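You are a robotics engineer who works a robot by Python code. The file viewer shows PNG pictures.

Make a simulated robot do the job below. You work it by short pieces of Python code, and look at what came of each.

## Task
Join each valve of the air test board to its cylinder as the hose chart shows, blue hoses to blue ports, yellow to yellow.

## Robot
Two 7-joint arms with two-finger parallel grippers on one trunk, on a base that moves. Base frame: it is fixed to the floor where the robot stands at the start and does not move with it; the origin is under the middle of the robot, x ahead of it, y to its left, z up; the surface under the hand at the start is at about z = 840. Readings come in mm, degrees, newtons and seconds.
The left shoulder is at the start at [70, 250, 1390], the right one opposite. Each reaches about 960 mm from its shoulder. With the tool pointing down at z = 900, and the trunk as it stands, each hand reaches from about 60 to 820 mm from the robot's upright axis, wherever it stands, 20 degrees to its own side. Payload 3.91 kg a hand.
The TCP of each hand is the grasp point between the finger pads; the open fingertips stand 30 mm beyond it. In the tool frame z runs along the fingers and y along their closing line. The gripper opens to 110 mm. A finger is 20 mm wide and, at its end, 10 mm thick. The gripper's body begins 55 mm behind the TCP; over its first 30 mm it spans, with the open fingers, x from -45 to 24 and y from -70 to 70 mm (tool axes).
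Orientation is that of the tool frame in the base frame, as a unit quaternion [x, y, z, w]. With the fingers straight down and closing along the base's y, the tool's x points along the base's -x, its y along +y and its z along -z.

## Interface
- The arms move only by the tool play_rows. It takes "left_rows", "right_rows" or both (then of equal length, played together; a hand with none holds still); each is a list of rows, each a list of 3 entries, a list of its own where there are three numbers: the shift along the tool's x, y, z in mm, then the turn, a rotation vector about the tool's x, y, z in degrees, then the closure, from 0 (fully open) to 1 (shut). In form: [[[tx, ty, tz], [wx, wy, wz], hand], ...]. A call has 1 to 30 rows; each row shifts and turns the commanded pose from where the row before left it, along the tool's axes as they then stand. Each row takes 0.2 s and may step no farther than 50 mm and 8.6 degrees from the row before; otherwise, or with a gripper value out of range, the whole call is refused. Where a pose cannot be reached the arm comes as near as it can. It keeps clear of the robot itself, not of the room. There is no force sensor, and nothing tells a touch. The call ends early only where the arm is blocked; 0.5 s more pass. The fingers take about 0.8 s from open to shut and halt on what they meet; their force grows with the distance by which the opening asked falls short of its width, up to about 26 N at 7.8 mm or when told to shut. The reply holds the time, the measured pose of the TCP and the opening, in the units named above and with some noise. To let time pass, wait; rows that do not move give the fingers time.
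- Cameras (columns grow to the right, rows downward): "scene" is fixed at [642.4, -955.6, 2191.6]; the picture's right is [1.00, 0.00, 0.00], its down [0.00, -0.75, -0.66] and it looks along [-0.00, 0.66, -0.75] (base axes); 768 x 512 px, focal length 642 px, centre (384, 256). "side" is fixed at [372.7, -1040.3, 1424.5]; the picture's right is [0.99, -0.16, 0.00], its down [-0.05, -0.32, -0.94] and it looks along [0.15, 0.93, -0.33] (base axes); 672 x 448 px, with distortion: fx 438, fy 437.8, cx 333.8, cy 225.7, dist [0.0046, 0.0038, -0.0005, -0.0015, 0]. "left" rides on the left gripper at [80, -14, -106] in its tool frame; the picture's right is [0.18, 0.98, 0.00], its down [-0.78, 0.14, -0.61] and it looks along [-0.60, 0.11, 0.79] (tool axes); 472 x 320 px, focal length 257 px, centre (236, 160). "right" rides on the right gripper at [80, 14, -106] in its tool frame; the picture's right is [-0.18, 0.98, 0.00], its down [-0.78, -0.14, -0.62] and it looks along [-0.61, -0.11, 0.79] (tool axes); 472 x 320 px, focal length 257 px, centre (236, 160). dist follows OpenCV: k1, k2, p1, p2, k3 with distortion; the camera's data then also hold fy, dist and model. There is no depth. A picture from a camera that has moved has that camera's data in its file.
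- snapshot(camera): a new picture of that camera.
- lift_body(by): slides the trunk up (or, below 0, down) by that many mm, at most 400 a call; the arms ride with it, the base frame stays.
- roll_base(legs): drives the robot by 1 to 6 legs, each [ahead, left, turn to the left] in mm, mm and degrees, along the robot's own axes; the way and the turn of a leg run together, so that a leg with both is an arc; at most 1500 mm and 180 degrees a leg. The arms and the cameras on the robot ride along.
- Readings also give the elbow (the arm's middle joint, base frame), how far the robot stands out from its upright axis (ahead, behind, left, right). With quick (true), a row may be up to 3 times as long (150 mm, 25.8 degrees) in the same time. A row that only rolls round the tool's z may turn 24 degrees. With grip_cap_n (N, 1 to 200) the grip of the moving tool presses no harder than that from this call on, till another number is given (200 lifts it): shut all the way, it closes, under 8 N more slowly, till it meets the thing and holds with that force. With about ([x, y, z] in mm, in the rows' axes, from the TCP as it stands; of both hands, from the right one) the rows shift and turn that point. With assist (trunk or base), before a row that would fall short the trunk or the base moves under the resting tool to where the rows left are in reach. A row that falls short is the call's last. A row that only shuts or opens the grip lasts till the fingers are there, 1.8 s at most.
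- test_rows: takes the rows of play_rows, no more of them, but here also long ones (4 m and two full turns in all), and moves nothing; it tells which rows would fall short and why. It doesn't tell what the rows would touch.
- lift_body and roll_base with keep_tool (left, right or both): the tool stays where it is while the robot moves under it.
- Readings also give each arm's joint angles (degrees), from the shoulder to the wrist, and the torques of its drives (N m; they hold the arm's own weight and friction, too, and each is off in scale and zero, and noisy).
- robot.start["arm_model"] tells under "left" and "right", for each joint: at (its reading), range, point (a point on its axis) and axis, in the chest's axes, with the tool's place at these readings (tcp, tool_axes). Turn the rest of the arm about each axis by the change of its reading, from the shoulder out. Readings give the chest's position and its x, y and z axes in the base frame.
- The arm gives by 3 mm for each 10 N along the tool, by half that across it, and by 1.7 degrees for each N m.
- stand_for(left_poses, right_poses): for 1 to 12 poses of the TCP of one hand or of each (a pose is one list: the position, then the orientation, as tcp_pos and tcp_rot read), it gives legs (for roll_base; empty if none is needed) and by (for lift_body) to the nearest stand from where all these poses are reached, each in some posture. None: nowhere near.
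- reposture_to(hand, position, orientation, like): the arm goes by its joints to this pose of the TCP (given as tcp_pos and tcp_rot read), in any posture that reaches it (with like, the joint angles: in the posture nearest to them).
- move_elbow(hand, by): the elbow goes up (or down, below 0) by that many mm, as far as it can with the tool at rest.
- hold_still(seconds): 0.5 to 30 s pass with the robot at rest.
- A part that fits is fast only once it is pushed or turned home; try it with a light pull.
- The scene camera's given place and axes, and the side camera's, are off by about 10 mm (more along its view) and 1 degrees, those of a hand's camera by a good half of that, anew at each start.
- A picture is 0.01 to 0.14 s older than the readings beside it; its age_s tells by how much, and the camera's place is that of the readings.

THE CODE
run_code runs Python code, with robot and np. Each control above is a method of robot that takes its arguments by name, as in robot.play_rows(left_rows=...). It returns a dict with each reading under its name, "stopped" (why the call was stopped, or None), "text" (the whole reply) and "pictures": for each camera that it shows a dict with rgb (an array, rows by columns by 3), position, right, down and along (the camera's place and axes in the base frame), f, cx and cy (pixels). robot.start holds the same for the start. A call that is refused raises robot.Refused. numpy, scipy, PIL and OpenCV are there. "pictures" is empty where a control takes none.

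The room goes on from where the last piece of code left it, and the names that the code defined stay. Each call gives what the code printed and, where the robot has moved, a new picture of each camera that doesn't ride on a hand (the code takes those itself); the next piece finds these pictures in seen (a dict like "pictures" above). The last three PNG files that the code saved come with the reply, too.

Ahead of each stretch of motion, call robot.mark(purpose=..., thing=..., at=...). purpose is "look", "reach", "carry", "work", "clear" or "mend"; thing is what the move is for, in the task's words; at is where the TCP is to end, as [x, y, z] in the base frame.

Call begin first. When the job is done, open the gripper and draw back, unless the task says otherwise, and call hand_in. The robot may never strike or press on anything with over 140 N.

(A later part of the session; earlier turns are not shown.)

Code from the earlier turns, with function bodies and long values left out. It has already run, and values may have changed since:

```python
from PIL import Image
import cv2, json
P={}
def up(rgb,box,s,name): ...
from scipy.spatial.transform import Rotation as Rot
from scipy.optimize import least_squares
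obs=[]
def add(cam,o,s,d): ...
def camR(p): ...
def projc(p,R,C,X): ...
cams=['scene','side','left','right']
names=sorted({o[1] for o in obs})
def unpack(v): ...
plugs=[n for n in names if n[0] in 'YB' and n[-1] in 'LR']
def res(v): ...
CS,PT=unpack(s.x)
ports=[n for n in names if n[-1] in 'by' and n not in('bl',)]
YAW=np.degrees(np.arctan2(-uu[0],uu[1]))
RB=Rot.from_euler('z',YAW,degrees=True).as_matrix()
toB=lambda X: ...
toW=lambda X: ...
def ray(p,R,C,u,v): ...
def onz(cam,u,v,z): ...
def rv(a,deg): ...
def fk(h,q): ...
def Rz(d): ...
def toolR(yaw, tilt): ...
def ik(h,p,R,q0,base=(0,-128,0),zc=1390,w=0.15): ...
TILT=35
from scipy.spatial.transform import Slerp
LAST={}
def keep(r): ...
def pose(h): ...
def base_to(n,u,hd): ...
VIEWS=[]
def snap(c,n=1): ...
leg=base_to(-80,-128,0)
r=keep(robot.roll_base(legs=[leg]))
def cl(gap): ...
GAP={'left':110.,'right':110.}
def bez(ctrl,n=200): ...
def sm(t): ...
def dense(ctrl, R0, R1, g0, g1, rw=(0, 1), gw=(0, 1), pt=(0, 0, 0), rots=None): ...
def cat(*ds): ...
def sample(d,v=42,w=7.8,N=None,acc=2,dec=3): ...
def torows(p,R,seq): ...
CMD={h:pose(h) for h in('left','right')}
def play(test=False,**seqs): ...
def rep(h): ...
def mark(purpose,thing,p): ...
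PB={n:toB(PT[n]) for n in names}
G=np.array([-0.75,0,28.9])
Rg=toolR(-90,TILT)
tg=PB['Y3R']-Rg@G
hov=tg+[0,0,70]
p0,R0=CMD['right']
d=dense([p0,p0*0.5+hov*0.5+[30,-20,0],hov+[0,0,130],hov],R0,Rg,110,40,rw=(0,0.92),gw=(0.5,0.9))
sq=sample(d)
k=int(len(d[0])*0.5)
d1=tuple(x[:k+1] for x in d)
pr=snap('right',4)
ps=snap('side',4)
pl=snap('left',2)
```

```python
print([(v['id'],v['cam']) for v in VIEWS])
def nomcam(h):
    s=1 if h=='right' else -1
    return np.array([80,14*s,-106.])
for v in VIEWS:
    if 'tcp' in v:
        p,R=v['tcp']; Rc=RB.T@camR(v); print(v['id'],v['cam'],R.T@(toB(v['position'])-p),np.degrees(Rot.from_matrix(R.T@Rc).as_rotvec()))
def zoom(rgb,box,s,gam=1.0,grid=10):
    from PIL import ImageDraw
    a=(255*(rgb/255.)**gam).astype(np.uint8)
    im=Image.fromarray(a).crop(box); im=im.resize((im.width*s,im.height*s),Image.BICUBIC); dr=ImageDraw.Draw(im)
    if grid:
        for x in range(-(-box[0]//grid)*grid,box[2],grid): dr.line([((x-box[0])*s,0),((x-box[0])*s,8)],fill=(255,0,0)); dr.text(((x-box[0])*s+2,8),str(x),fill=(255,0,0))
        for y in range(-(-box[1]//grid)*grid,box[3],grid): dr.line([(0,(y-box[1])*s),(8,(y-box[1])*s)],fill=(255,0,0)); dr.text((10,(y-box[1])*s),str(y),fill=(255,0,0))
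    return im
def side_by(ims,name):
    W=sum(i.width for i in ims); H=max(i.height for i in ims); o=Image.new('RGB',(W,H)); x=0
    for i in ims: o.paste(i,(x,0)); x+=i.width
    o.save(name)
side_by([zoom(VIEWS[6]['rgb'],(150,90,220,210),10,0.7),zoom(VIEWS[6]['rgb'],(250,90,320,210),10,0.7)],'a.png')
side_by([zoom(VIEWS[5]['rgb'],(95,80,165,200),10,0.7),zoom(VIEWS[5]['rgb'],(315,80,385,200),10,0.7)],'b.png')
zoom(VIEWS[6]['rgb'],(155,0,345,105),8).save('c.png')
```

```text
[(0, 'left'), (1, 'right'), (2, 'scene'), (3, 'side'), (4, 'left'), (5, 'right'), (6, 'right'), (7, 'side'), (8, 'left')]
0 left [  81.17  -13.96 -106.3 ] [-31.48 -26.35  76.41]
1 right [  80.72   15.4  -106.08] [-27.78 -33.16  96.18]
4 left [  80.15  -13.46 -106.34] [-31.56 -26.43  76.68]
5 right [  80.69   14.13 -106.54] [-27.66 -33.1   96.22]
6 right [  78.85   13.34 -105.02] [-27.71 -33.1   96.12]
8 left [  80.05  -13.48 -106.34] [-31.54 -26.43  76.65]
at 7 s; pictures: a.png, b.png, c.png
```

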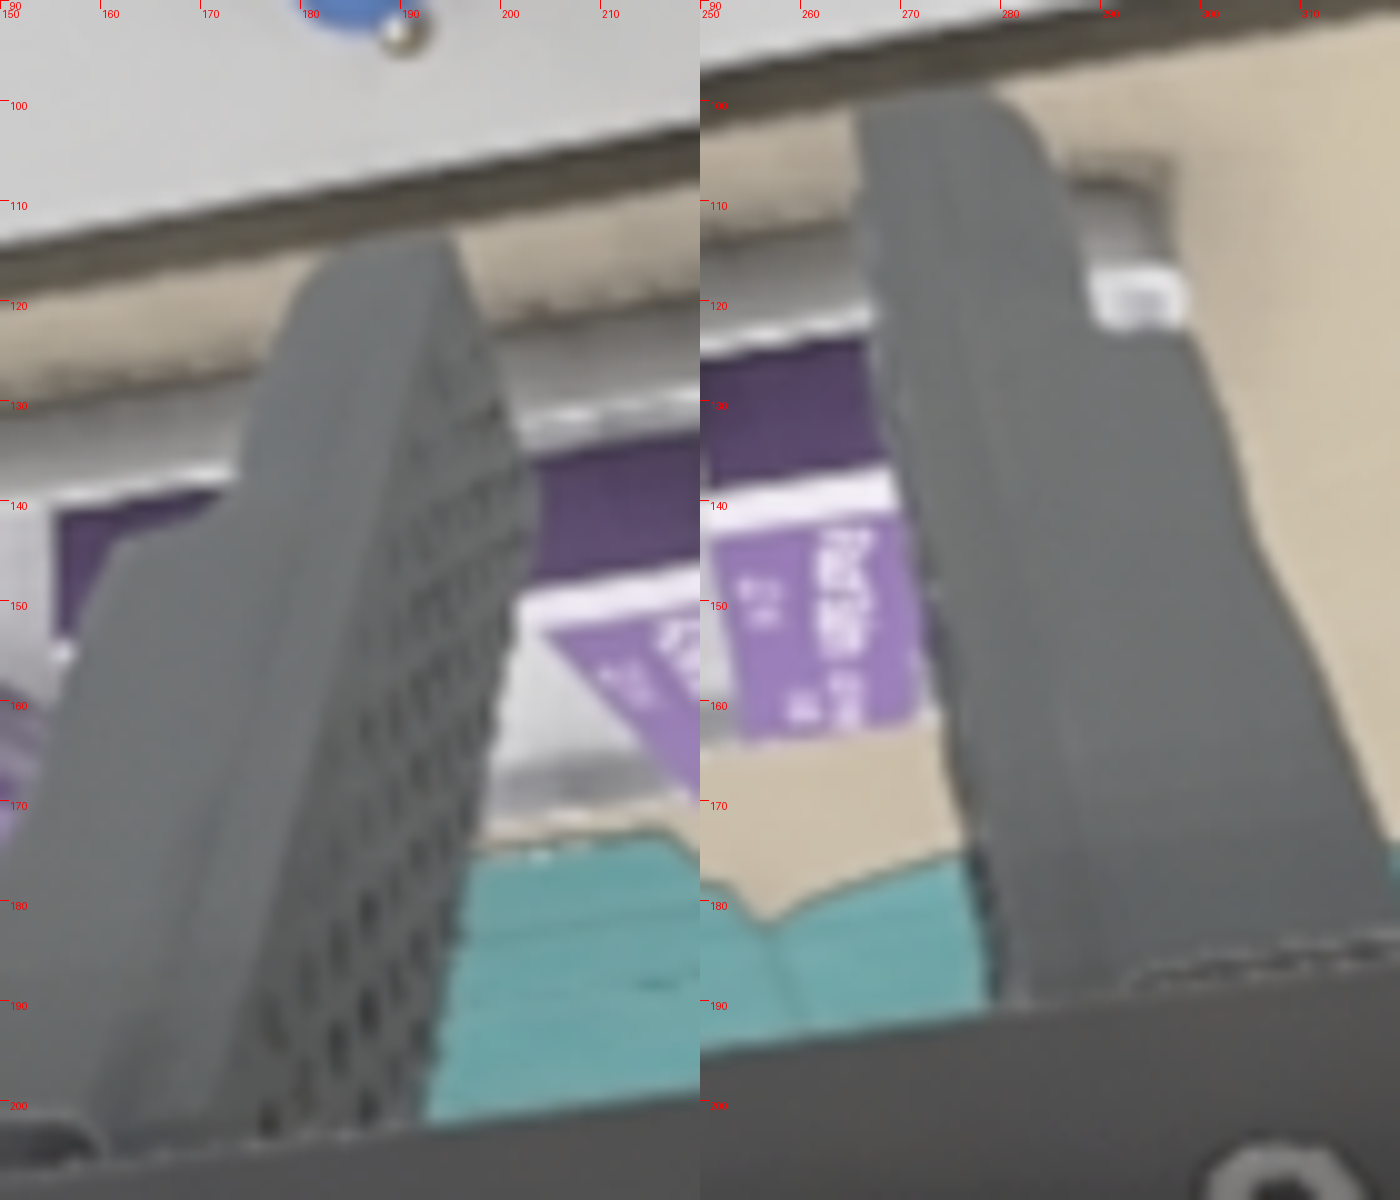

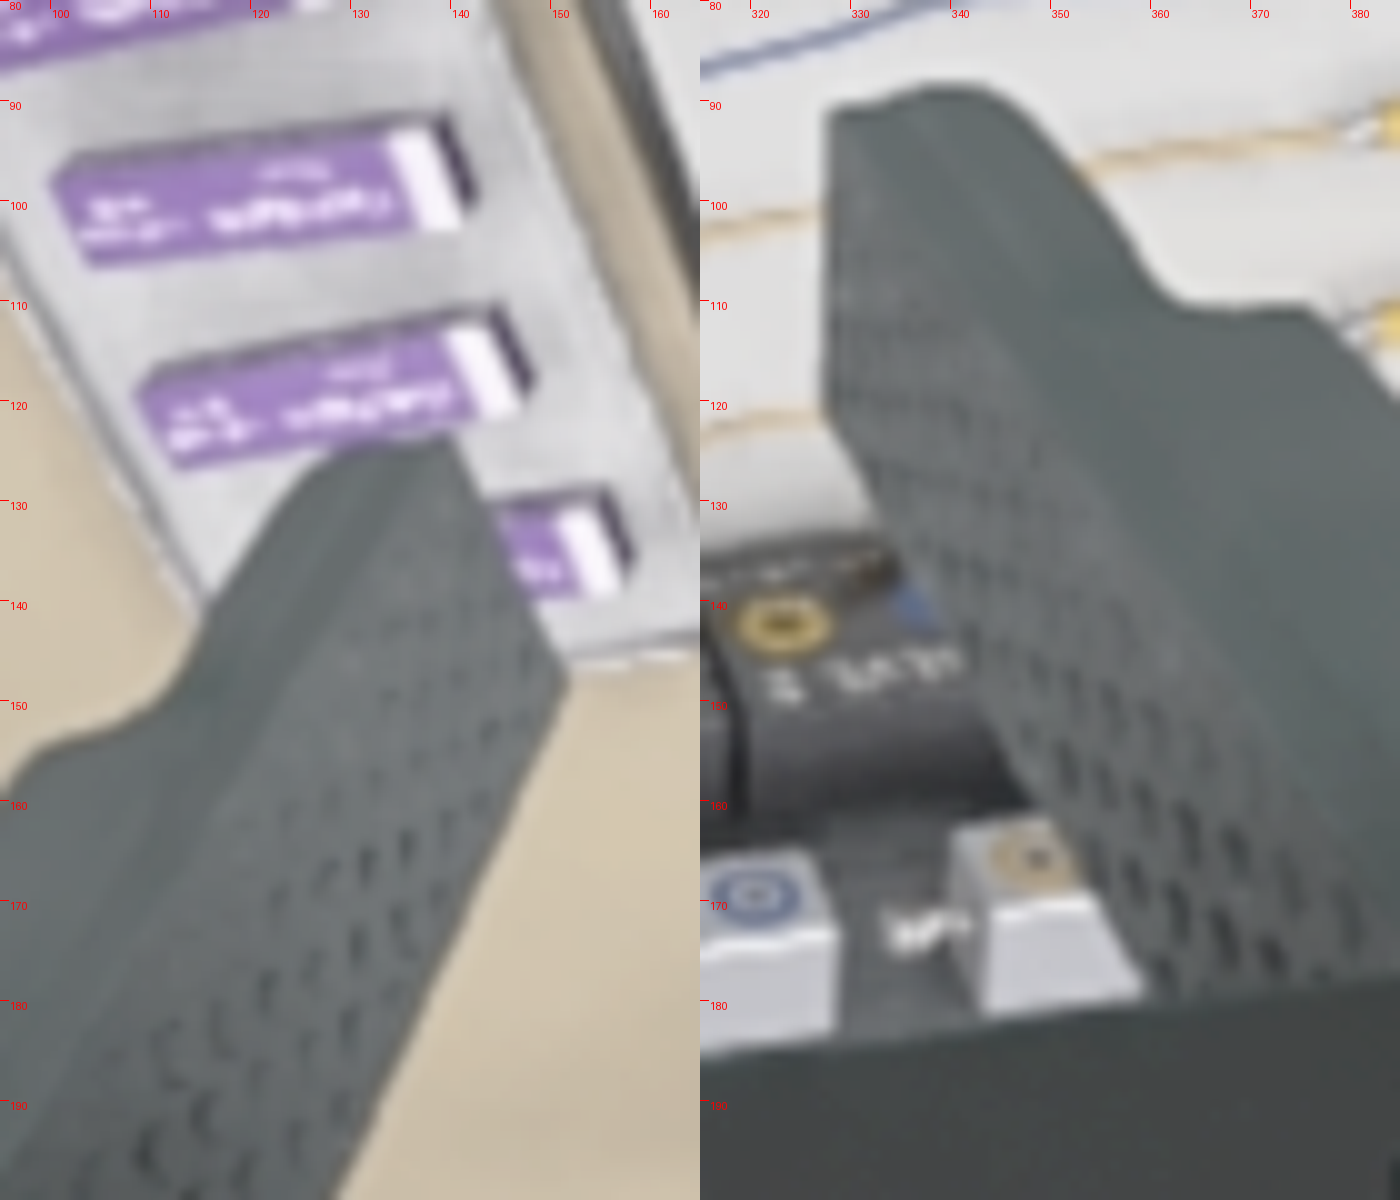

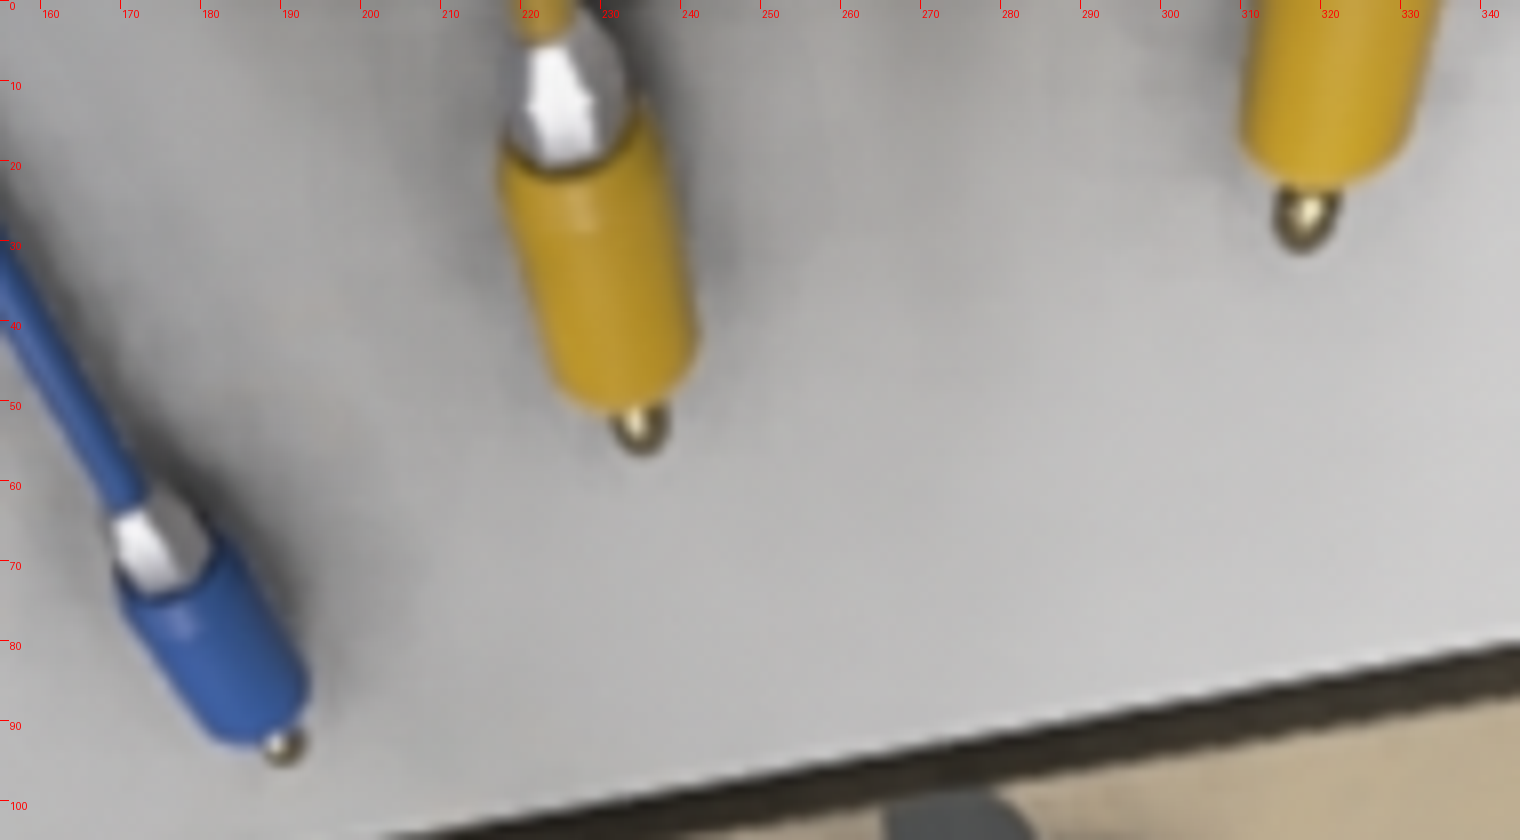

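```python
for i in (4,8,6): print(i,VIEWS[i]['tcp'][0],toB(VIEWS[i]['position']))
for i in range(4):
    r=keep(robot.hold_still(seconds=0.5))
    for h in('right','left'):
        s=robot.snapshot(camera=h)['pictures'][h]; p,R=pose(h); Rc=RB.T@camR(s)
        print(h,p,np.degrees(Rot.from_matrix(R@CMD[h][1].T).as_rotvec()),toB(s['position']),R.T@(toB(s['position'])-p),np.degrees(Rot.from_matrix(R.T@Rc).as_rotvec()),np.degrees(Rot.from_matrix(Rc).as_rotvec()),LAST[h+'_finger_gap'])
    print(LAST['right_joint torques'],LAST['right_joint angles'],LAST['chest position'])
```

```text
4 [ 248.12  -15.93 1460.1 ] [ 168.22  -29.63 1566.6 ]
8 [ 248.11  -15.42 1460.1 ] [ 168.31  -29.14 1566.6 ]
6 [ 543.59 -393.81  944.7 ] [ 557.53 -269.14  985.8 ]
right [ 543.67 -393.93  944.7 ] [ 0.14  0.02 -0.26] [ 557.72 -269.18  985.8 ] [  78.92   13.46 -105.07] [-27.7  -33.12  96.11] [106.75 -12.11  -0.52] 40.2
left [ 248.21  -15.44 1460.1 ] [0. 0. 0.] [ 168.31  -29.14 1566.6 ] [  80.15  -13.46 -106.34] [-31.54 -26.43  76.65] [ 96.61 115.84  39.75] 110.0
[36.86, 1.23, 5.17, 1.7, -0.17, 0.6, -0.07] [74.9, 26.1, -111.1, 76.8, -117.1, 90.1, -29.1] [-49.4, -142.0, 1392.1]
right [ 543.58 -393.91  944.7 ] [ 0.14  0.02 -0.26] [ 557.62 -269.16  985.7 ] [  78.97   13.46 -104.99] [-27.7  -33.12  96.11] [106.75 -12.1   -0.52] 40.2
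left [ 248.11  -15.42 1460.1 ] [0. 0. 0.] [ 168.21  -29.12 1566.6 ] [  80.15  -13.46 -106.34] [-31.54 -26.43  76.65] [ 96.61 115.84  39.76] 110.0
[37.16, 1.06, 5.09, 1.52, -0.08, 0.49, -0.14] [74.9, 26.1, -111.1, 76.8, -117.1, 90.1, -29.1] [-49.4, -142.0, 1392.1]
right [ 543.59 -393.81  944.7 ] [ 0.14  0.02 -0.26] [ 557.62 -269.16  985.7 ] [  78.89   13.44 -104.93] [-27.7  -33.12  96.11] [106.75 -12.1   -0.52] 40.2
left [ 248.11  -15.42 1460.1 ] [0. 0. 0.] [ 168.21  -29.12 1566.6 ] [  80.15  -13.46 -106.34] [-31.54 -26.43  76.66] [ 96.61 115.84  39.76] 110.0
[37.63, 1.6, 5.48, 1.61, -0.13, 0.53, -0.04] [74.9, 26.1, -111.1, 76.8, -117.1, 90.1, -29.1] [-49.4, -142.0, 1392.1]
right [ 543.59 -393.81  944.7 ] [ 0.14  0.02 -0.26] [ 557.62 -269.16  985.7 ] [  78.89   13.44 -104.93] [-27.7  -33.12  96.11] [106.75 -12.1   -0.52] 40.2
left [ 248.11  -15.42 1460.1 ] [0. 0. 0.] [ 168.21  -29.12 1566.6 ] [  80.15  -13.46 -106.34] [-31.54 -26.43  76.66] [ 96.61 115.84  39.76] 110.0
[37.12, 1.45, 5.11, 1.47, -0.16, 0.56, -0.13] [74.9, 26.1, -111.1, 76.8, -117.1, 90.1, -29.1] [-49.4, -142.0, 1392.1]
at 9 s; pictures: scene, side
```

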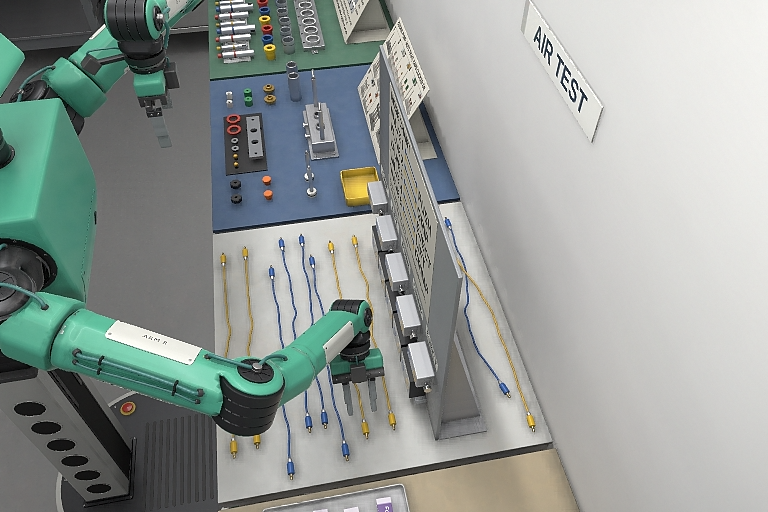

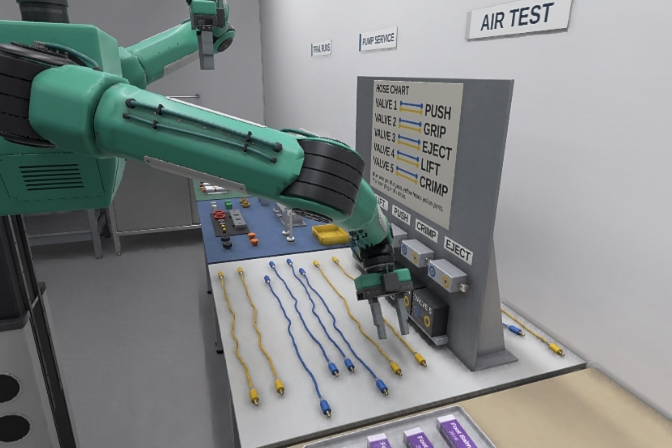

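```python
def campose(v): return toB(v['position']), RB.T@camR(v)
def mount(h):
    vs=[v for v in VIEWS if v['cam']==h]; ts=[];rs=[]
    for v in vs:
        p,R=v['tcp']; C,Rc=campose(v); ts.append(R.T@(C-p)); rs.append(R.T@Rc)
    return np.mean(ts,0),Rot.from_matrix(rs).mean().as_matrix()
MN={h:(nomcam(h),mount(h)[1]) for h in('left','right')}
def toolfromcam(v):
    t,Rm=MN[v['cam']]; C,Rc=campose(v); R=Rc@Rm.T; return C-R@t,R
pa,Ra=toolfromcam(VIEWS[5]); pb,Rb=toolfromcam(VIEWS[6])
pe=pa+Ra@R0.T@(hov-p0); Re=Ra@R0.T@Rg
print('cam-based',pb-pe,np.degrees(Rot.from_matrix(Rb@Re.T).as_rotvec()))
print(MN['right'][1].T, MN['left'][1].T)
# fingertip corners with nominal mount
def toolray(h,u,v): 
    t,Rm=MN[h]; return t,Rm@np.array([(u-236)/256.6,(v-160)/256.6,1])
for (u,v,y) in [(194.8,113.2,-20.1),(204.3,140,-20.1),(192.3,202,-20.1),(171,202,-20.1),(265.4,100.5,20.1),(139.8,123.3,-55),(152,148,-55),(128.5,200,-55),(327.7,90.5,55),(327.3,121.5,55),(359,178.5,55)]:
    t,d=toolray('right',u,v); print((u,v),'on y',t+d*(y-t[1])/d[1],'on z30',t+d*(30-t[2])/d[2])
```

```text
cam-based [-2.61  0.95  0.2 ] [ 0.16  0.01 -0.18]
[[-0.18  0.98 -0.  ]
 [-0.77 -0.14 -0.62]
 [-0.61 -0.11  0.79]] [[ 0.18  0.98  0.  ]
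 [-0.78  0.14 -0.62]
 [-0.61  0.11  0.79]]
(194.8, 113.2) on y [ 18.41 -20.1   21.01] on z30 [ 14.05 -22.51  30.  ]
(204.3, 140) on y [ -1.24 -20.1   23.56] on z30 [ -5.28 -21.79  30.  ]
(192.3, 202) on y [  0.11 -20.1  -27.94] on z30 [-59.18 -45.41  30.  ]
(171, 202) on y [ 18.53 -20.1  -44.64] on z30 [-56.24 -61.58  30.  ]
(265.4, 100.5) on y [ 4.32 20.1  51.43] on z30 [14.62 19.27 30.  ]
(139.8, 123.3) on y [ 15.42 -55.    25.94] on z30 [ 13.44 -57.12  30.  ]
(152, 148) on y [ -3.11 -55.    26.61] on z30 [ -5.24 -56.76  30.  ]
(128.5, 200) on y [ -2.82 -55.   -18.18] on z30 [-48.27 -92.86  30.  ]
(327.7, 90.5) on y [12.69 55.   33.5 ] on z30 [14.38 53.97 30.  ]
(327.3, 121.5) on y [-6.69 55.   31.74] on z30 [-5.6  54.48 30.  ]
(359, 178.5) on y [ -7.08  55.   -19.51] on z30 [-56.93  78.47  30.  ]
at 9 s; pictures: none, as the robot has not moved
```

```python
from scipy.spatial import ConvexHull
from scipy.special import ndtr
CAL={c:np.zeros(6) for c in cams}
def camof(v,cal=None):
    cal=CAL[v['cam']] if cal is None else cal
    C,Rc=campose(v); return Rc@Rot.from_rotvec(np.radians(cal[3:])).as_matrix(), C+Rc@cal[:3]
for i,c in enumerate(cams):
    CAL[c]=np.r_[camR(P[c]).T@(CS[c][1]-P[c]['position']),np.degrees(Rot.from_matrix(camR(P[c]).T@CS[c][0]).as_rotvec())]
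def proj(v,X,cam=None):
    R,C=cam or camof(v); return projc(v,R,C,X)
def bray(v,u,w):
    R,C=camof(v); return C,ray(v,R,C,u,w)
def hitz(v,u,w,z):
    C,d=bray(v,u,w); return C+d*(z-C[2])/d[2]
def hitn(v,u,w,n):
    C,d=bray(v,u,w); return C+d*(n-C[0])/d[0]
WB={'left':np.array([1.0,0.93,0.885]),'right':np.ones(3),'scene':np.array([1,1,.985]),'side':np.array([1,1,1.02])}
def chroma(v,col):
    a=v['rgb'].astype(float)/WB[v['cam']]
    return (a[...,0]+a[...,1])/2-a[...,2] if col in'Yy' else a[...,2]-(a[...,0]+a[...,1])/2
PL=dict(r=7.5,h=14.,fr=6.,fl=10.,fr2=3.5,nr=3.,nl=12.)
ANG=np.linspace(0,2*np.pi,24,endpoint=False)
def axis(yaw,pitch): 
    y,p=np.radians([yaw,pitch]); return np.array([np.cos(y)*np.cos(p),np.sin(y)*np.cos(p),np.sin(p)])
def circ(c,a,r):
    e1=np.cross(a,[0,0,1.]); e1/=np.linalg.norm(e1); e2=np.cross(a,e1)
    return c+r*(np.cos(ANG)[:,None]*e1+np.sin(ANG)[:,None]*e2)
def sdh(pts,U):
    eq=ConvexHull(pts).equations; return -(U@eq[:,:2].T+eq[:,2]).max(1)
def plugparts(c,a,pl):
    body=np.r_[circ(c-a*pl['h'],a,pl['r']),circ(c+a*pl['h'],a,pl['r'])]
    fer=np.r_[circ(c-a*pl['h'],a,pl['fr']),circ(c-a*(pl['h']+pl['fl']),a,pl['fr2'])]
    e=pl['h']+pl['nl']-pl['nr']
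    nip=np.concatenate([circ(c+a*pl['h'],a,pl['nr'])]+[circ(c+a*(e+pl['nr']*np.sin(t)),a,pl['nr']*np.cos(t)) for t in(0,.4,.8,1.2,1.5)])
    return body,fer,nip
def patch(v,pts,m):
    H,W=v['rgb'].shape[:2]; lo=np.maximum(np.floor(pts.min(0)-m),0).astype(int); hi=np.minimum(np.ceil(pts.max(0)+m),[W,H]).astype(int)
    xx,yy=np.meshgrid(np.arange(lo[0],hi[0]),np.arange(lo[1],hi[1])); return xx.ravel(),yy.ravel()
def fitplug(v,col,c,yaw,pitch=0.,free=('n','u','yaw'),dims=(),it=3,cam=None):
    cam=cam or camof(v); ch=chroma(v,col); st=dict(n=c[0],u=c[1],z=c[2],yaw=yaw,pitch=pitch,**PL); keys=list(free)+list(dims)
    def geo(s):
        c=np.array([s['n'],s['u'],s['z']]); a=axis(s['yaw'],s['pitch']); return c,a,[proj(v,x,cam) for x in plugparts(c,a,s)]
    for k in range(it):
        c,a,(b,f,n)=geo(st); m=[6,3.5,2.5,2.5,2.5][k]; sg=[2.,1.1,.8,.8,.8][k]
        x,y=patch(v,b,m); U=np.c_[x,y]+.5; sd=sdh(b,U)
        hs=proj(v,np.r_[circ(c-a*(st['h']+st['fl']-1),a,4),circ(c-a*(st['h']+40),a,7)],cam)
        ok=(sd>-m)&(sdh(hs,U)<-.5)&~((sdh(n,U)>-1)&(sd<-1.)); x,y,U,sd=x[ok],y[ok],U[ok],sd[ok]
        val=ch[y,x]; top=np.percentile(val[sd>0],75)*0.9; ob=np.clip(val/top,0,1)
        behind=(cam[1]-(c-a*st['h']))@a<0
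        def f_(p):
            s=dict(st,**dict(zip(keys,p))); c,a,(b,f,n)=geo(s); M=ndtr(sdh(b,U)/sg)
            M=M*(1-ndtr(sdh(f,U)/sg)) if behind else M
            return M-ob
        s=least_squares(f_,[st[k] for k in keys],diff_step=None,x_scale=1.,loss='soft_l1',f_scale=.3,max_nfev=25); st.update(zip(keys,s.x))
    st['rms']=np.sqrt(np.mean(s.fun**2)); st['c']=np.array([st['n'],st['u'],st['z']]); st['a']=axis(st['yaw'],st['pitch']); st['uv']=proj(v,st['c'],cam)[0]
    return st
def draw(v,fits,box,s,pts=(),gam=1.,cam=None):
    from PIL import ImageDraw
    im=zoom(v['rgb'],box,s,gam); dr=ImageDraw.Draw(im)
    for st in fits:
        for X in plugparts(st['c'],st['a'],st):
            q=(proj(v,X,cam)-box[:2])*s; q=q[ConvexHull(q).vertices]; dr.line([tuple(x) for x in q]+[tuple(q[0])],fill=(255,0,0))
    for X in pts:
        q=(proj(v,X,cam)-box[:2])*s
        if len(q)==1: x,y=q[0]; dr.line([(x-5,y),(x+5,y)],fill=(0,255,0)); dr.line([(x,y-5),(x,y+5)],fill=(0,255,0))
        else: dr.line([tuple(x) for x in q]+[tuple(q[0])],fill=(0,255,0))
    return im
v=VIEWS[6]; F=[]
for n,uv in dict(Y3R=(230,32),B4R=(181,80),B1R=(74,113),B2R=(25,28)).items():
    c=hitz(v,*uv,851); st=fitplug(v,n[0],c,-90,dims=('r','h','fr'),it=4); F.append(st); print(n,PB[n],{k:np.round(x,2) for k,x in st.items()})
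draw(v,F,(0,0,260,130),6).save('a.png')
for c in('left','right','scene','side'):
    v=[x for x in VIEWS if x['cam']==c][0]; q=proj(v,[[510,-100,843],[580,0,843],[340,-100,843]]).astype(int); print(c,[v['rgb'][b,a] for a,b in q if 0<=b<v['rgb'].shape[0]])
```

```text
Y3R [ 546.99 -413.27  850.91] {'n': np.float64(547.9), 'u': np.float64(-406.62), 'z': np.float64(851.0), 'yaw': np.float64(-89.99), 'pitch': np.float64(0.0), 'r': np.float64(6.54), 'h': np.float64(13.96), 'fr': np.float64(7.06), 'fl': np.float64(10.0), 'fr2': np.float64(3.5), 'nr': np.float64(3.0), 'nl': np.float64(12.0), 'rms': np.float64(0.08), 'c': array([ 547.9 , -406.62,  851.  ]), 'a': array([ 0., -1.,  0.]), 'uv': array([229.41,  29.62])}
B4R [ 495.44 -455.7   850.85] {'n': np.float64(498.58), 'u': np.float64(-446.61), 'z': np.float64(851.0), 'yaw': np.float64(-90.79), 'pitch': np.float64(0.0), 'r': np.float64(6.56), 'h': np.float64(14.59), 'fr': np.float64(7.52), 'fl': np.float64(10.0), 'fr2': np.float64(3.5), 'nr': np.float64(3.0), 'nl': np.float64(12.0), 'rms': np.float64(0.09), 'c': array([ 498.58, -446.61,  851.  ]), 'a': array([-0.01, -1.  ,  0.  ]), 'uv': array([180.31,  77.57])}
B1R [ 373.29 -474.83  850.9 ] {'n': np.float64(380.59), 'u': np.float64(-466.33), 'z': np.float64(851.0), 'yaw': np.float64(-92.97), 'pitch': np.float64(0.0), 'r': np.float64(6.53), 'h': np.float64(14.64), 'fr': np.float64(7.97), 'fl': np.float64(10.0), 'fr2': np.float64(3.5), 'nr': np.float64(3.0), 'nl': np.float64(12.0), 'rms': np.float64(0.1), 'c': array([ 380.59, -466.33,  851.  ]), 'a': array([-0.05, -1.  ,  0.  ]), 'uv': array([ 70.74, 111.15])}
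B2R [ 423.07 -375.25  850.83] {'n': np.float64(429.44), 'u': np.float64(-371.07), 'z': np.float64(851.0), 'yaw': np.float64(-89.54), 'pitch': np.float64(0.0), 'r': np.float64(6.68), 'h': np.float64(12.73), 'fr': np.float64(5.25), 'fl': np.float64(10.0), 'fr2': np.float64(3.5), 'nr': np.float64(3.0), 'nl': np.float64(12.0), 'rms': np.float64(0.12), 'c': array([ 429.44, -371.07,  851.  ]), 'a': array([ 0.01, -1.  ,  0.  ]), 'uv': array([23.03, 23.74])}
left [array([219, 202, 192], dtype=uint8), array([229, 212, 202], dtype=uint8), array([191, 176, 170], dtype=uint8)]
right [array([193, 192, 190], dtype=uint8), array([202, 202, 201], dtype=uint8), array([167, 166, 166], dtype=uint8)]
scene [array([190, 190, 184], dtype=uint8), array([198, 198, 194], dtype=uint8), array([164, 163, 160], dtype=uint8)]
side [array([187, 186, 188], dtype=uint8), array([194, 195, 196], dtype=uint8), array([166, 164, 166], dtype=uint8)]
at 9 s; pictures: a.png
```

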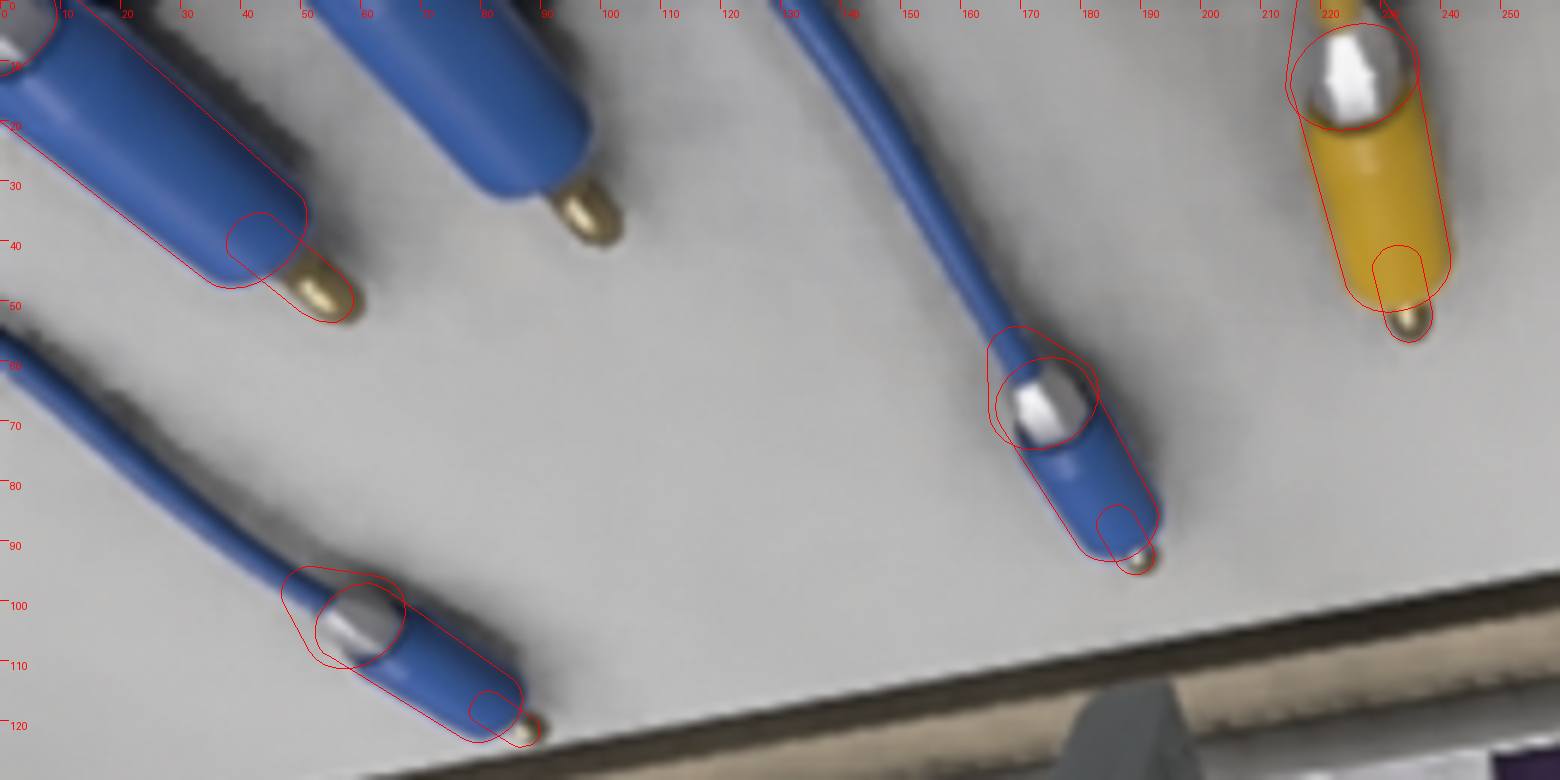

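```python
WB['left']=np.array([1,.925,.882]); WB['scene']=np.array([1,1,.975]); WB['side']=np.array([1,1,1.007])
PL.update(r=6.8,h=13.5,fr=6.5,fl=9.,nl=13.)
RING=dict(ro=12.,ri=5.)
def ringsd(v,c,U,cam):
    R,C=cam; d=np.c_[(U[:,0]-v['cx'])/v['f'],(U[:,1]-v['cy'])/v['f'],np.ones(len(U))]@R.T
    def rad(d): X=C+d*((c[0]-C[0])/d[:,0])[:,None]; return np.hypot(X[:,1]-c[1],X[:,2]-c[2])
    r=rad(d); g=np.hypot(rad(d+R[:,0]*.1/v['f'])-r,rad(d+R[:,1]*.1/v['f'])-r)/.1
    return r,np.maximum(g,1e-3)
def fitring(v,col,c,dims=(),it=3,occ=None):
    cam=camof(v); ch=chroma(v,col); st=dict(u=c[1],z=c[2],**RING); keys=['u','z']+list(dims)
    for k in range(it):
        cc=np.array([c[0],st['u'],st['z']]); b=proj(v,circ(cc,np.array([1.,0,0]),st['ro']),cam); m=[5,3,2.5,2.5][k]; sg=[1.8,1.,.8,.8][k]
        x,y=patch(v,b,m); U=np.c_[x,y]+.5; ok=sdh(b,U)>-m
        if occ is not None: ok&=~occ[y,x]
        x,y,U=x[ok],y[ok],U[ok]; val=ch[y,x]
        if len(val)<30: return None
        def f_(p,ret=False):
            s=dict(st,**dict(zip(keys,p))); r,g=ringsd(v,[c[0],s['u'],s['z']],U,cam)
            A=np.c_[ndtr((s['ro']-r)/g/sg)-ndtr((s['ri']-r)/g/sg),np.ones(len(r))]; co=np.linalg.lstsq(A,val,rcond=None)[0]
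            return co if ret else A@co-val
        s=least_squares(f_,[st[k] for k in keys],loss='soft_l1',f_scale=8,max_nfev=25); st.update(zip(keys,s.x)); co=f_(s.x,True)
    st['amp']=co[0]; st['rms']=np.sqrt(np.mean(s.fun**2))/max(abs(co[0]),1e-6); st['c']=np.array([c[0],st['u'],st['z']])
    R,C=cam; q=(st['c']-C)@R; st['uv']=np.array([v['cx']+v['f']*q[0]/q[2],v['cy']+v['f']*q[1]/q[2]])
    return st
def gripmask(v,pad=2.5):
    # what the own fingers and rail hide, from the tool's geometry
    h=v['cam']; H,W=v['rgb'].shape[:2]; m=np.zeros((H,W),np.uint8)
    if h not in('left','right'): return m>0
    p,R=toolfromcam(v); g=v['gap']/2
    bx=lambda x0,x1,y0,y1,z0,z1:np.array([[x,y,z] for x in(x0,x1) for y in(y0,y1) for z in(z0,z1)],float)
    parts=[bx(-24,24,-56,56,-75,-53)]
    for s in(1,-1): parts+=[bx(-10,10,s*g,s*(g+10.5),-55,30),bx(-10,10,s*g,s*(g+16),-55,6)]
    for X in parts: cv2.fillConvexPoly(m,cv2.convexHull(np.round(proj(v,X@R.T+p)-.5).astype(np.int32)),1)
    k=int(2*pad+1); return cv2.dilate(m,np.ones((k,k)))>0
OBS=[]; TOBS=[]
vis0={c:{o[1] for o in obs if o[0]==c} for c in cams}
for v in VIEWS[:6]:
    occ=gripmask(v,4); H,W=occ.shape
    for n in plugs+ports:
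        q=proj(v,PB[n])[0]
        if not(8<q[0]<W-8 and 6<q[1]<H-6) or occ[int(q[1])-3:int(q[1])+4,int(q[0])-5:int(q[0])+6].any(): continue
        if v['id'] in(2,3) and n not in vis0[v['cam']]: continue
        if v['id'] not in(2,3) and n[:2] in('B5','Y5'): continue
        st=fitplug(v,n[0],PB[n],90 if n[-1]=='L' else -90) if n in plugs else fitring(v,n[-1],PB[n],occ=occ)
        if st is None or st['rms']>.25 or np.linalg.norm(st['uv']-q)>4: print('skip',v['id'],n); continue
        OBS.append((v['id'],n,proj(v,st['c'])[0],0.2 if v['id'] not in(2,3) else .3))
for n,st in zip(['Y3R','B4R','B1R','B2R'],F):
    st=fitplug(VIEWS[6],n[0],st['c'],st['yaw']); OBS.append((6,n,st['uv'],.5))
for (u,w,x,y) in [(194.8,113.2,1,-20.1),(204.3,140,-1,-20.1),(265.4,100.5,1,20.1),(139.8,123.3,1,-55),(152,148,-1,-55),(327.7,90.5,1,55),(327.3,121.5,-1,55)]: TOBS.append(('right',x,y,np.array([u,w])))
print(len(OBS))
side_by([zoom(VIEWS[4]['rgb'],(115,80,175,150),12,0.7),zoom(VIEWS[4]['rgb'],(310,105,370,175),12,0.7)],'a.png')
```

```text
skip 3 V1b
162
at 9 s; pictures: a.png
```

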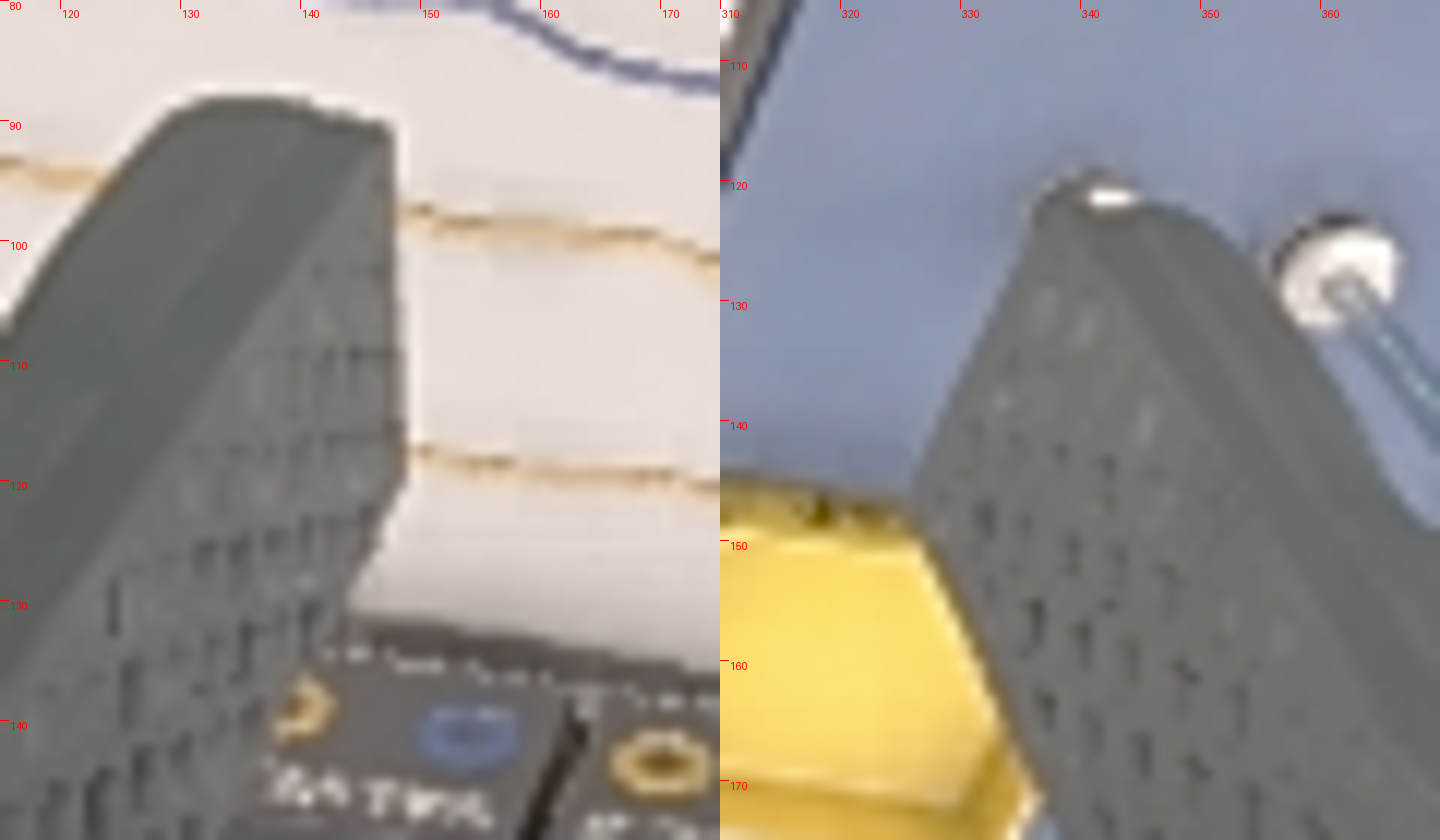

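```python
for (u,w,x,y) in [(147.7,90.3,1,-55),(149,120.5,-1,-55),(337,122,1,55),(325.5,147,-1,55)]: TOBS.append(('left',x,y,np.array([u,w])))
CYL=['GRIP','LIFT','PUSH','CRIMP','EJECT']
BM=np.array([654.3,92.5,97.9,48.3,903., 654.1,161.7,127.7,51.8,1027.3, 0.])
def portpos(n,bm=None):
    b=BM if bm is None else bm; y=n[-1]=='y'
    if n[0]=='V': k=int(n[1])-1; p=np.array([b[0],b[1]-k*b[2]-y*b[3],b[4]])
    else: k=CYL.index(n[:-1]); p=np.array([b[5],b[6]-k*b[7]-y*b[8],b[9]])
    p[0]-=np.radians(b[10])*(p[1]+128); return p
ZP=851.; DV={}
def bundle(verbose=True):
    global BM,ZP,FT
    pl=sorted({o[1] for o in OBS if o[1] not in ports}); vid=sorted({o[0] for o in OBS if VIEWS[o[0]]['cam'] in('left','right')})
    byv={}
    for o in OBS: byv.setdefault(o[0],[]).append(o)
    def un(x):
        cal={c:x[6*i:6*i+6] for i,c in enumerate(cams)}; bm=x[24:35]; zp=x[35]; ft=x[36:38]; k=38
        pts={n:np.r_[x[k+2*i:k+2*i+2],zp] for i,n in enumerate(pl)}; k+=2*len(pl)
        pts.update({n:portpos(n,bm) for n in ports}); dv={j:x[k+6*i:k+6*i+6] for i,j in enumerate(vid)}
        return cal,bm,zp,ft,pts,dv
    def f(x,rep=False):
        cal,bm,zp,ft,pts,dv=un(x); r=[]
        for j,os_ in byv.items():
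            v=VIEWS[j]; cam=camof(v,cal[v['cam']]+dv.get(j,0))
            e=proj(v,np.array([pts[o[1]] for o in os_]),cam)-np.array([o[2] for o in os_])
            if rep: print(' view',j,v['cam'],len(e),'rms',np.sqrt((e**2).mean()).round(2),dv.get(j,''))
            r.append((e/np.array([o[3] for o in os_])[:,None]).ravel())
        for h,sx,y,uv in TOBS:
            t,Rm=MN[h]; R=Rm@Rot.from_rotvec(np.radians(cal[h][3:])).as_matrix(); C=t+Rm@cal[h][:3]
            e=projc(P[h],R,C,[sx*ft[0],y,ft[1]])[0]-uv; r.append(e/0.5)
            if rep>1: print('  tip',h,e)
        for c in cams: s=(10,1) if c in('scene','side') else (4,.6); r+=[cal[c][:3]/s[0],cal[c][3:]/s[1]]
        for d in dv.values(): r+=[d[:3]/.6,d[3:]/.06]
        r.append([(ft[0]-10)/.3,(ft[1]-30)/.5,(bm[0]-bm[5])/2])
        return np.concatenate(r)
    x0=np.r_[np.concatenate([CAL[c] for c in cams]),BM,ZP,10,30,np.concatenate([PB[n][:2] for n in pl]),np.zeros(6*len(vid))]
    s=least_squares(f,x0,loss='soft_l1',max_nfev=30); cal,BM,ZP,FT,pts,dv=un(s.x); CAL.update(cal); PB.update(pts); DV.update(dv)
    sd=np.sqrt(np.diag(np.linalg.pinv(s.jac.T@s.jac)))
    if verbose:
        f(s.x,verbose)
        for i,c in enumerate(cams): print(c,CAL[c],sd[6*i:6*i+6])
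        print('BM',BM,'\n  ',sd[24:35],'ZP',ZP,sd[35],FT)
bundle(2)
for n in plugs: print(n,PB[n])
```

```text
view 0 left 24 rms 0.09 [ 0.03 -0.06  1.47 -0.02 -0.01  0.07]
 view 1 right 27 rms 0.07 [-0.49  0.12  0.31 -0.03 -0.04 -0.02]
 view 2 scene 18 rms 0.15 
 view 3 side 37 rms 0.34 
 view 4 left 26 rms 0.07 [-0.04 -0.2  -0.35  0.03  0.   -0.04]
 view 5 right 26 rms 0.07 [-0.02  0.07 -0.56  0.02  0.04  0.02]
 view 6 right 4 rms 0.32 [ 0.05 -0.06 -1.71  0.01 -0.02  0.02]
  tip right [1.19 0.06]
  tip right [0.2  0.01]
  tip right [-0.9   0.87]
  tip right [ 0.16 -0.31]
  tip right [0.13 0.4 ]
  tip right [ 0.04 -0.11]
  tip right [-0.44 -1.07]
  tip left [0.01 0.17]
  tip left [-0.14  0.15]
  tip left [ 0.51 -0.65]
  tip left [-0.31  0.23]
scene [ 7.23  5.25 -5.1  -0.15  0.52  0.5 ] [5.14 4.21 2.91 0.13 0.18 0.16]
side [-0.74  4.62 -9.52  0.04 -0.35 -0.56] [2.2  1.71 2.26 0.07 0.13 0.09]
left [-3.98  3.52  5.11 -0.01 -0.26  0.19] [0.37 0.53 0.66 0.11 0.11 0.11]
right [ 3.66  3.66  3.84  0.18 -0.57  0.25] [0.38 0.49 0.61 0.1  0.12 0.11]
BM [ 659.02   86.53   98.05   48.07  898.14  659.3   156.72  128.09   52.12 1022.74   -0.33] 
   [1.01 1.14 0.18 0.27 1.28 0.94 1.04 0.22 0.24 1.13 0.13] ZP 847.0520647199739 1.198357292336366 [ 9.5  29.74]
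B1L [377.53  75.4  847.05]
B1R [ 373.17 -476.1   847.05]
B2L [413.24 174.77 847.05]
B2R [ 423.89 -376.66  847.05]
B3L [470.02 177.36 847.05]
B3R [ 460.18 -373.58  847.05]
B4L [489.72  93.57 847.05]
B4R [ 495.4  -457.6   847.05]
B5L [894.79 162.86 847.05]
B5R [ 885.   -378.97  847.05]
Y1L [250.46 148.2  847.05]
Y1R [ 255.15 -405.58  847.05]
Y2L [310.82 159.84 847.05]
Y2R [ 306.54 -393.8   847.05]
Y3L [548.21 136.11 847.05]
Y3R [ 547.28 -416.65  847.05]
Y4L [616.8  145.54 847.05]
Y4R [ 610.88 -407.11  847.05]
Y5R [ 919.06 -473.42  847.05]
at 9 s; pictures: none, as the robot has not moved
```

```python
def sync(h,v=None):
    # best estimate of where the tool is: mean of the reading and the camera's place
    p,R=pose(h)
    if v is not None:
        p2,R2=toolfromcam(v); p=(p+p2)/2; R=Rot.from_matrix([R,R2]).mean().as_matrix()
    CMD[h]=(p,R)
def tipT(p,R): return p+R@[0,0,30.]
def grasp_pose(c,yaw,sT=1.,clear=0.8,tilt=None):
    tilt=tilt or TILT; R=toolR(yaw,tilt); T_=np.array(c)+sT*axis(yaw,0); T_[2]=ZP-PL['r']+clear+10*np.sin(np.radians(tilt))
    return T_-30*R[:,2],R
v=VIEWS[6]; st=fitplug(v,'Y',hitz(v,230,30,ZP),-90); print(st['c'],st['yaw'],st['rms'])
sync('right',v); print(CMD['right'][0],pose('right')[0],toolfromcam(v)[0])
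tg,Rg=grasp_pose((st['c']+PB['Y3R'])/2,st['yaw'],clear=1.5)
p0,R0=CMD['right']; print(tg)
play(right=sample(dense([p0,np.r_[tg[:2],p0[2]-20],tg+[0,0,25],tg],R0,Rg,40,32,rw=(0,.6)),v=25))
pr=snap('right',4); print(toolfromcam(pr)[0],LAST['right_joint torques'])
st=fitplug(pr,'Y',PB['Y3R'],-90); print(st['c'],st['yaw'],st['rms'])
draw(pr,[st],(150,50,320,210),7).save('a.png'); ps=snap('side',4); zoom(ps['rgb'],(340,300,450,400),10).save('b.png')
```

```text
[ 546.89 -417.64  847.05] -90.31470820822989 0.09496391039459919
[ 543.29 -394.56  944.62] [ 543.59 -393.81  944.7 ] [ 542.98 -395.31  944.53]
[ 547.17 -400.94  872.06]
right t 10.7 tcp [ 547.86 -404.18  873.7 ] err [ 0.68 -3.24  1.64] [-0.12 -0.01  0.15] gap 31.8 q [  69.   22. -113.   66. -119.   84.  -31.] elb [ 341. -514. 1246.]
[ 546.69 -403.21  874.03] [36.92, 0.61, 4.27, 0.61, -0.18, 0.5, -0.18]
[ 546.84 -415.84  847.05] -89.90020835787143 0.13585403730828338
at 11 s; pictures: scene, side, a.png, b.png
```

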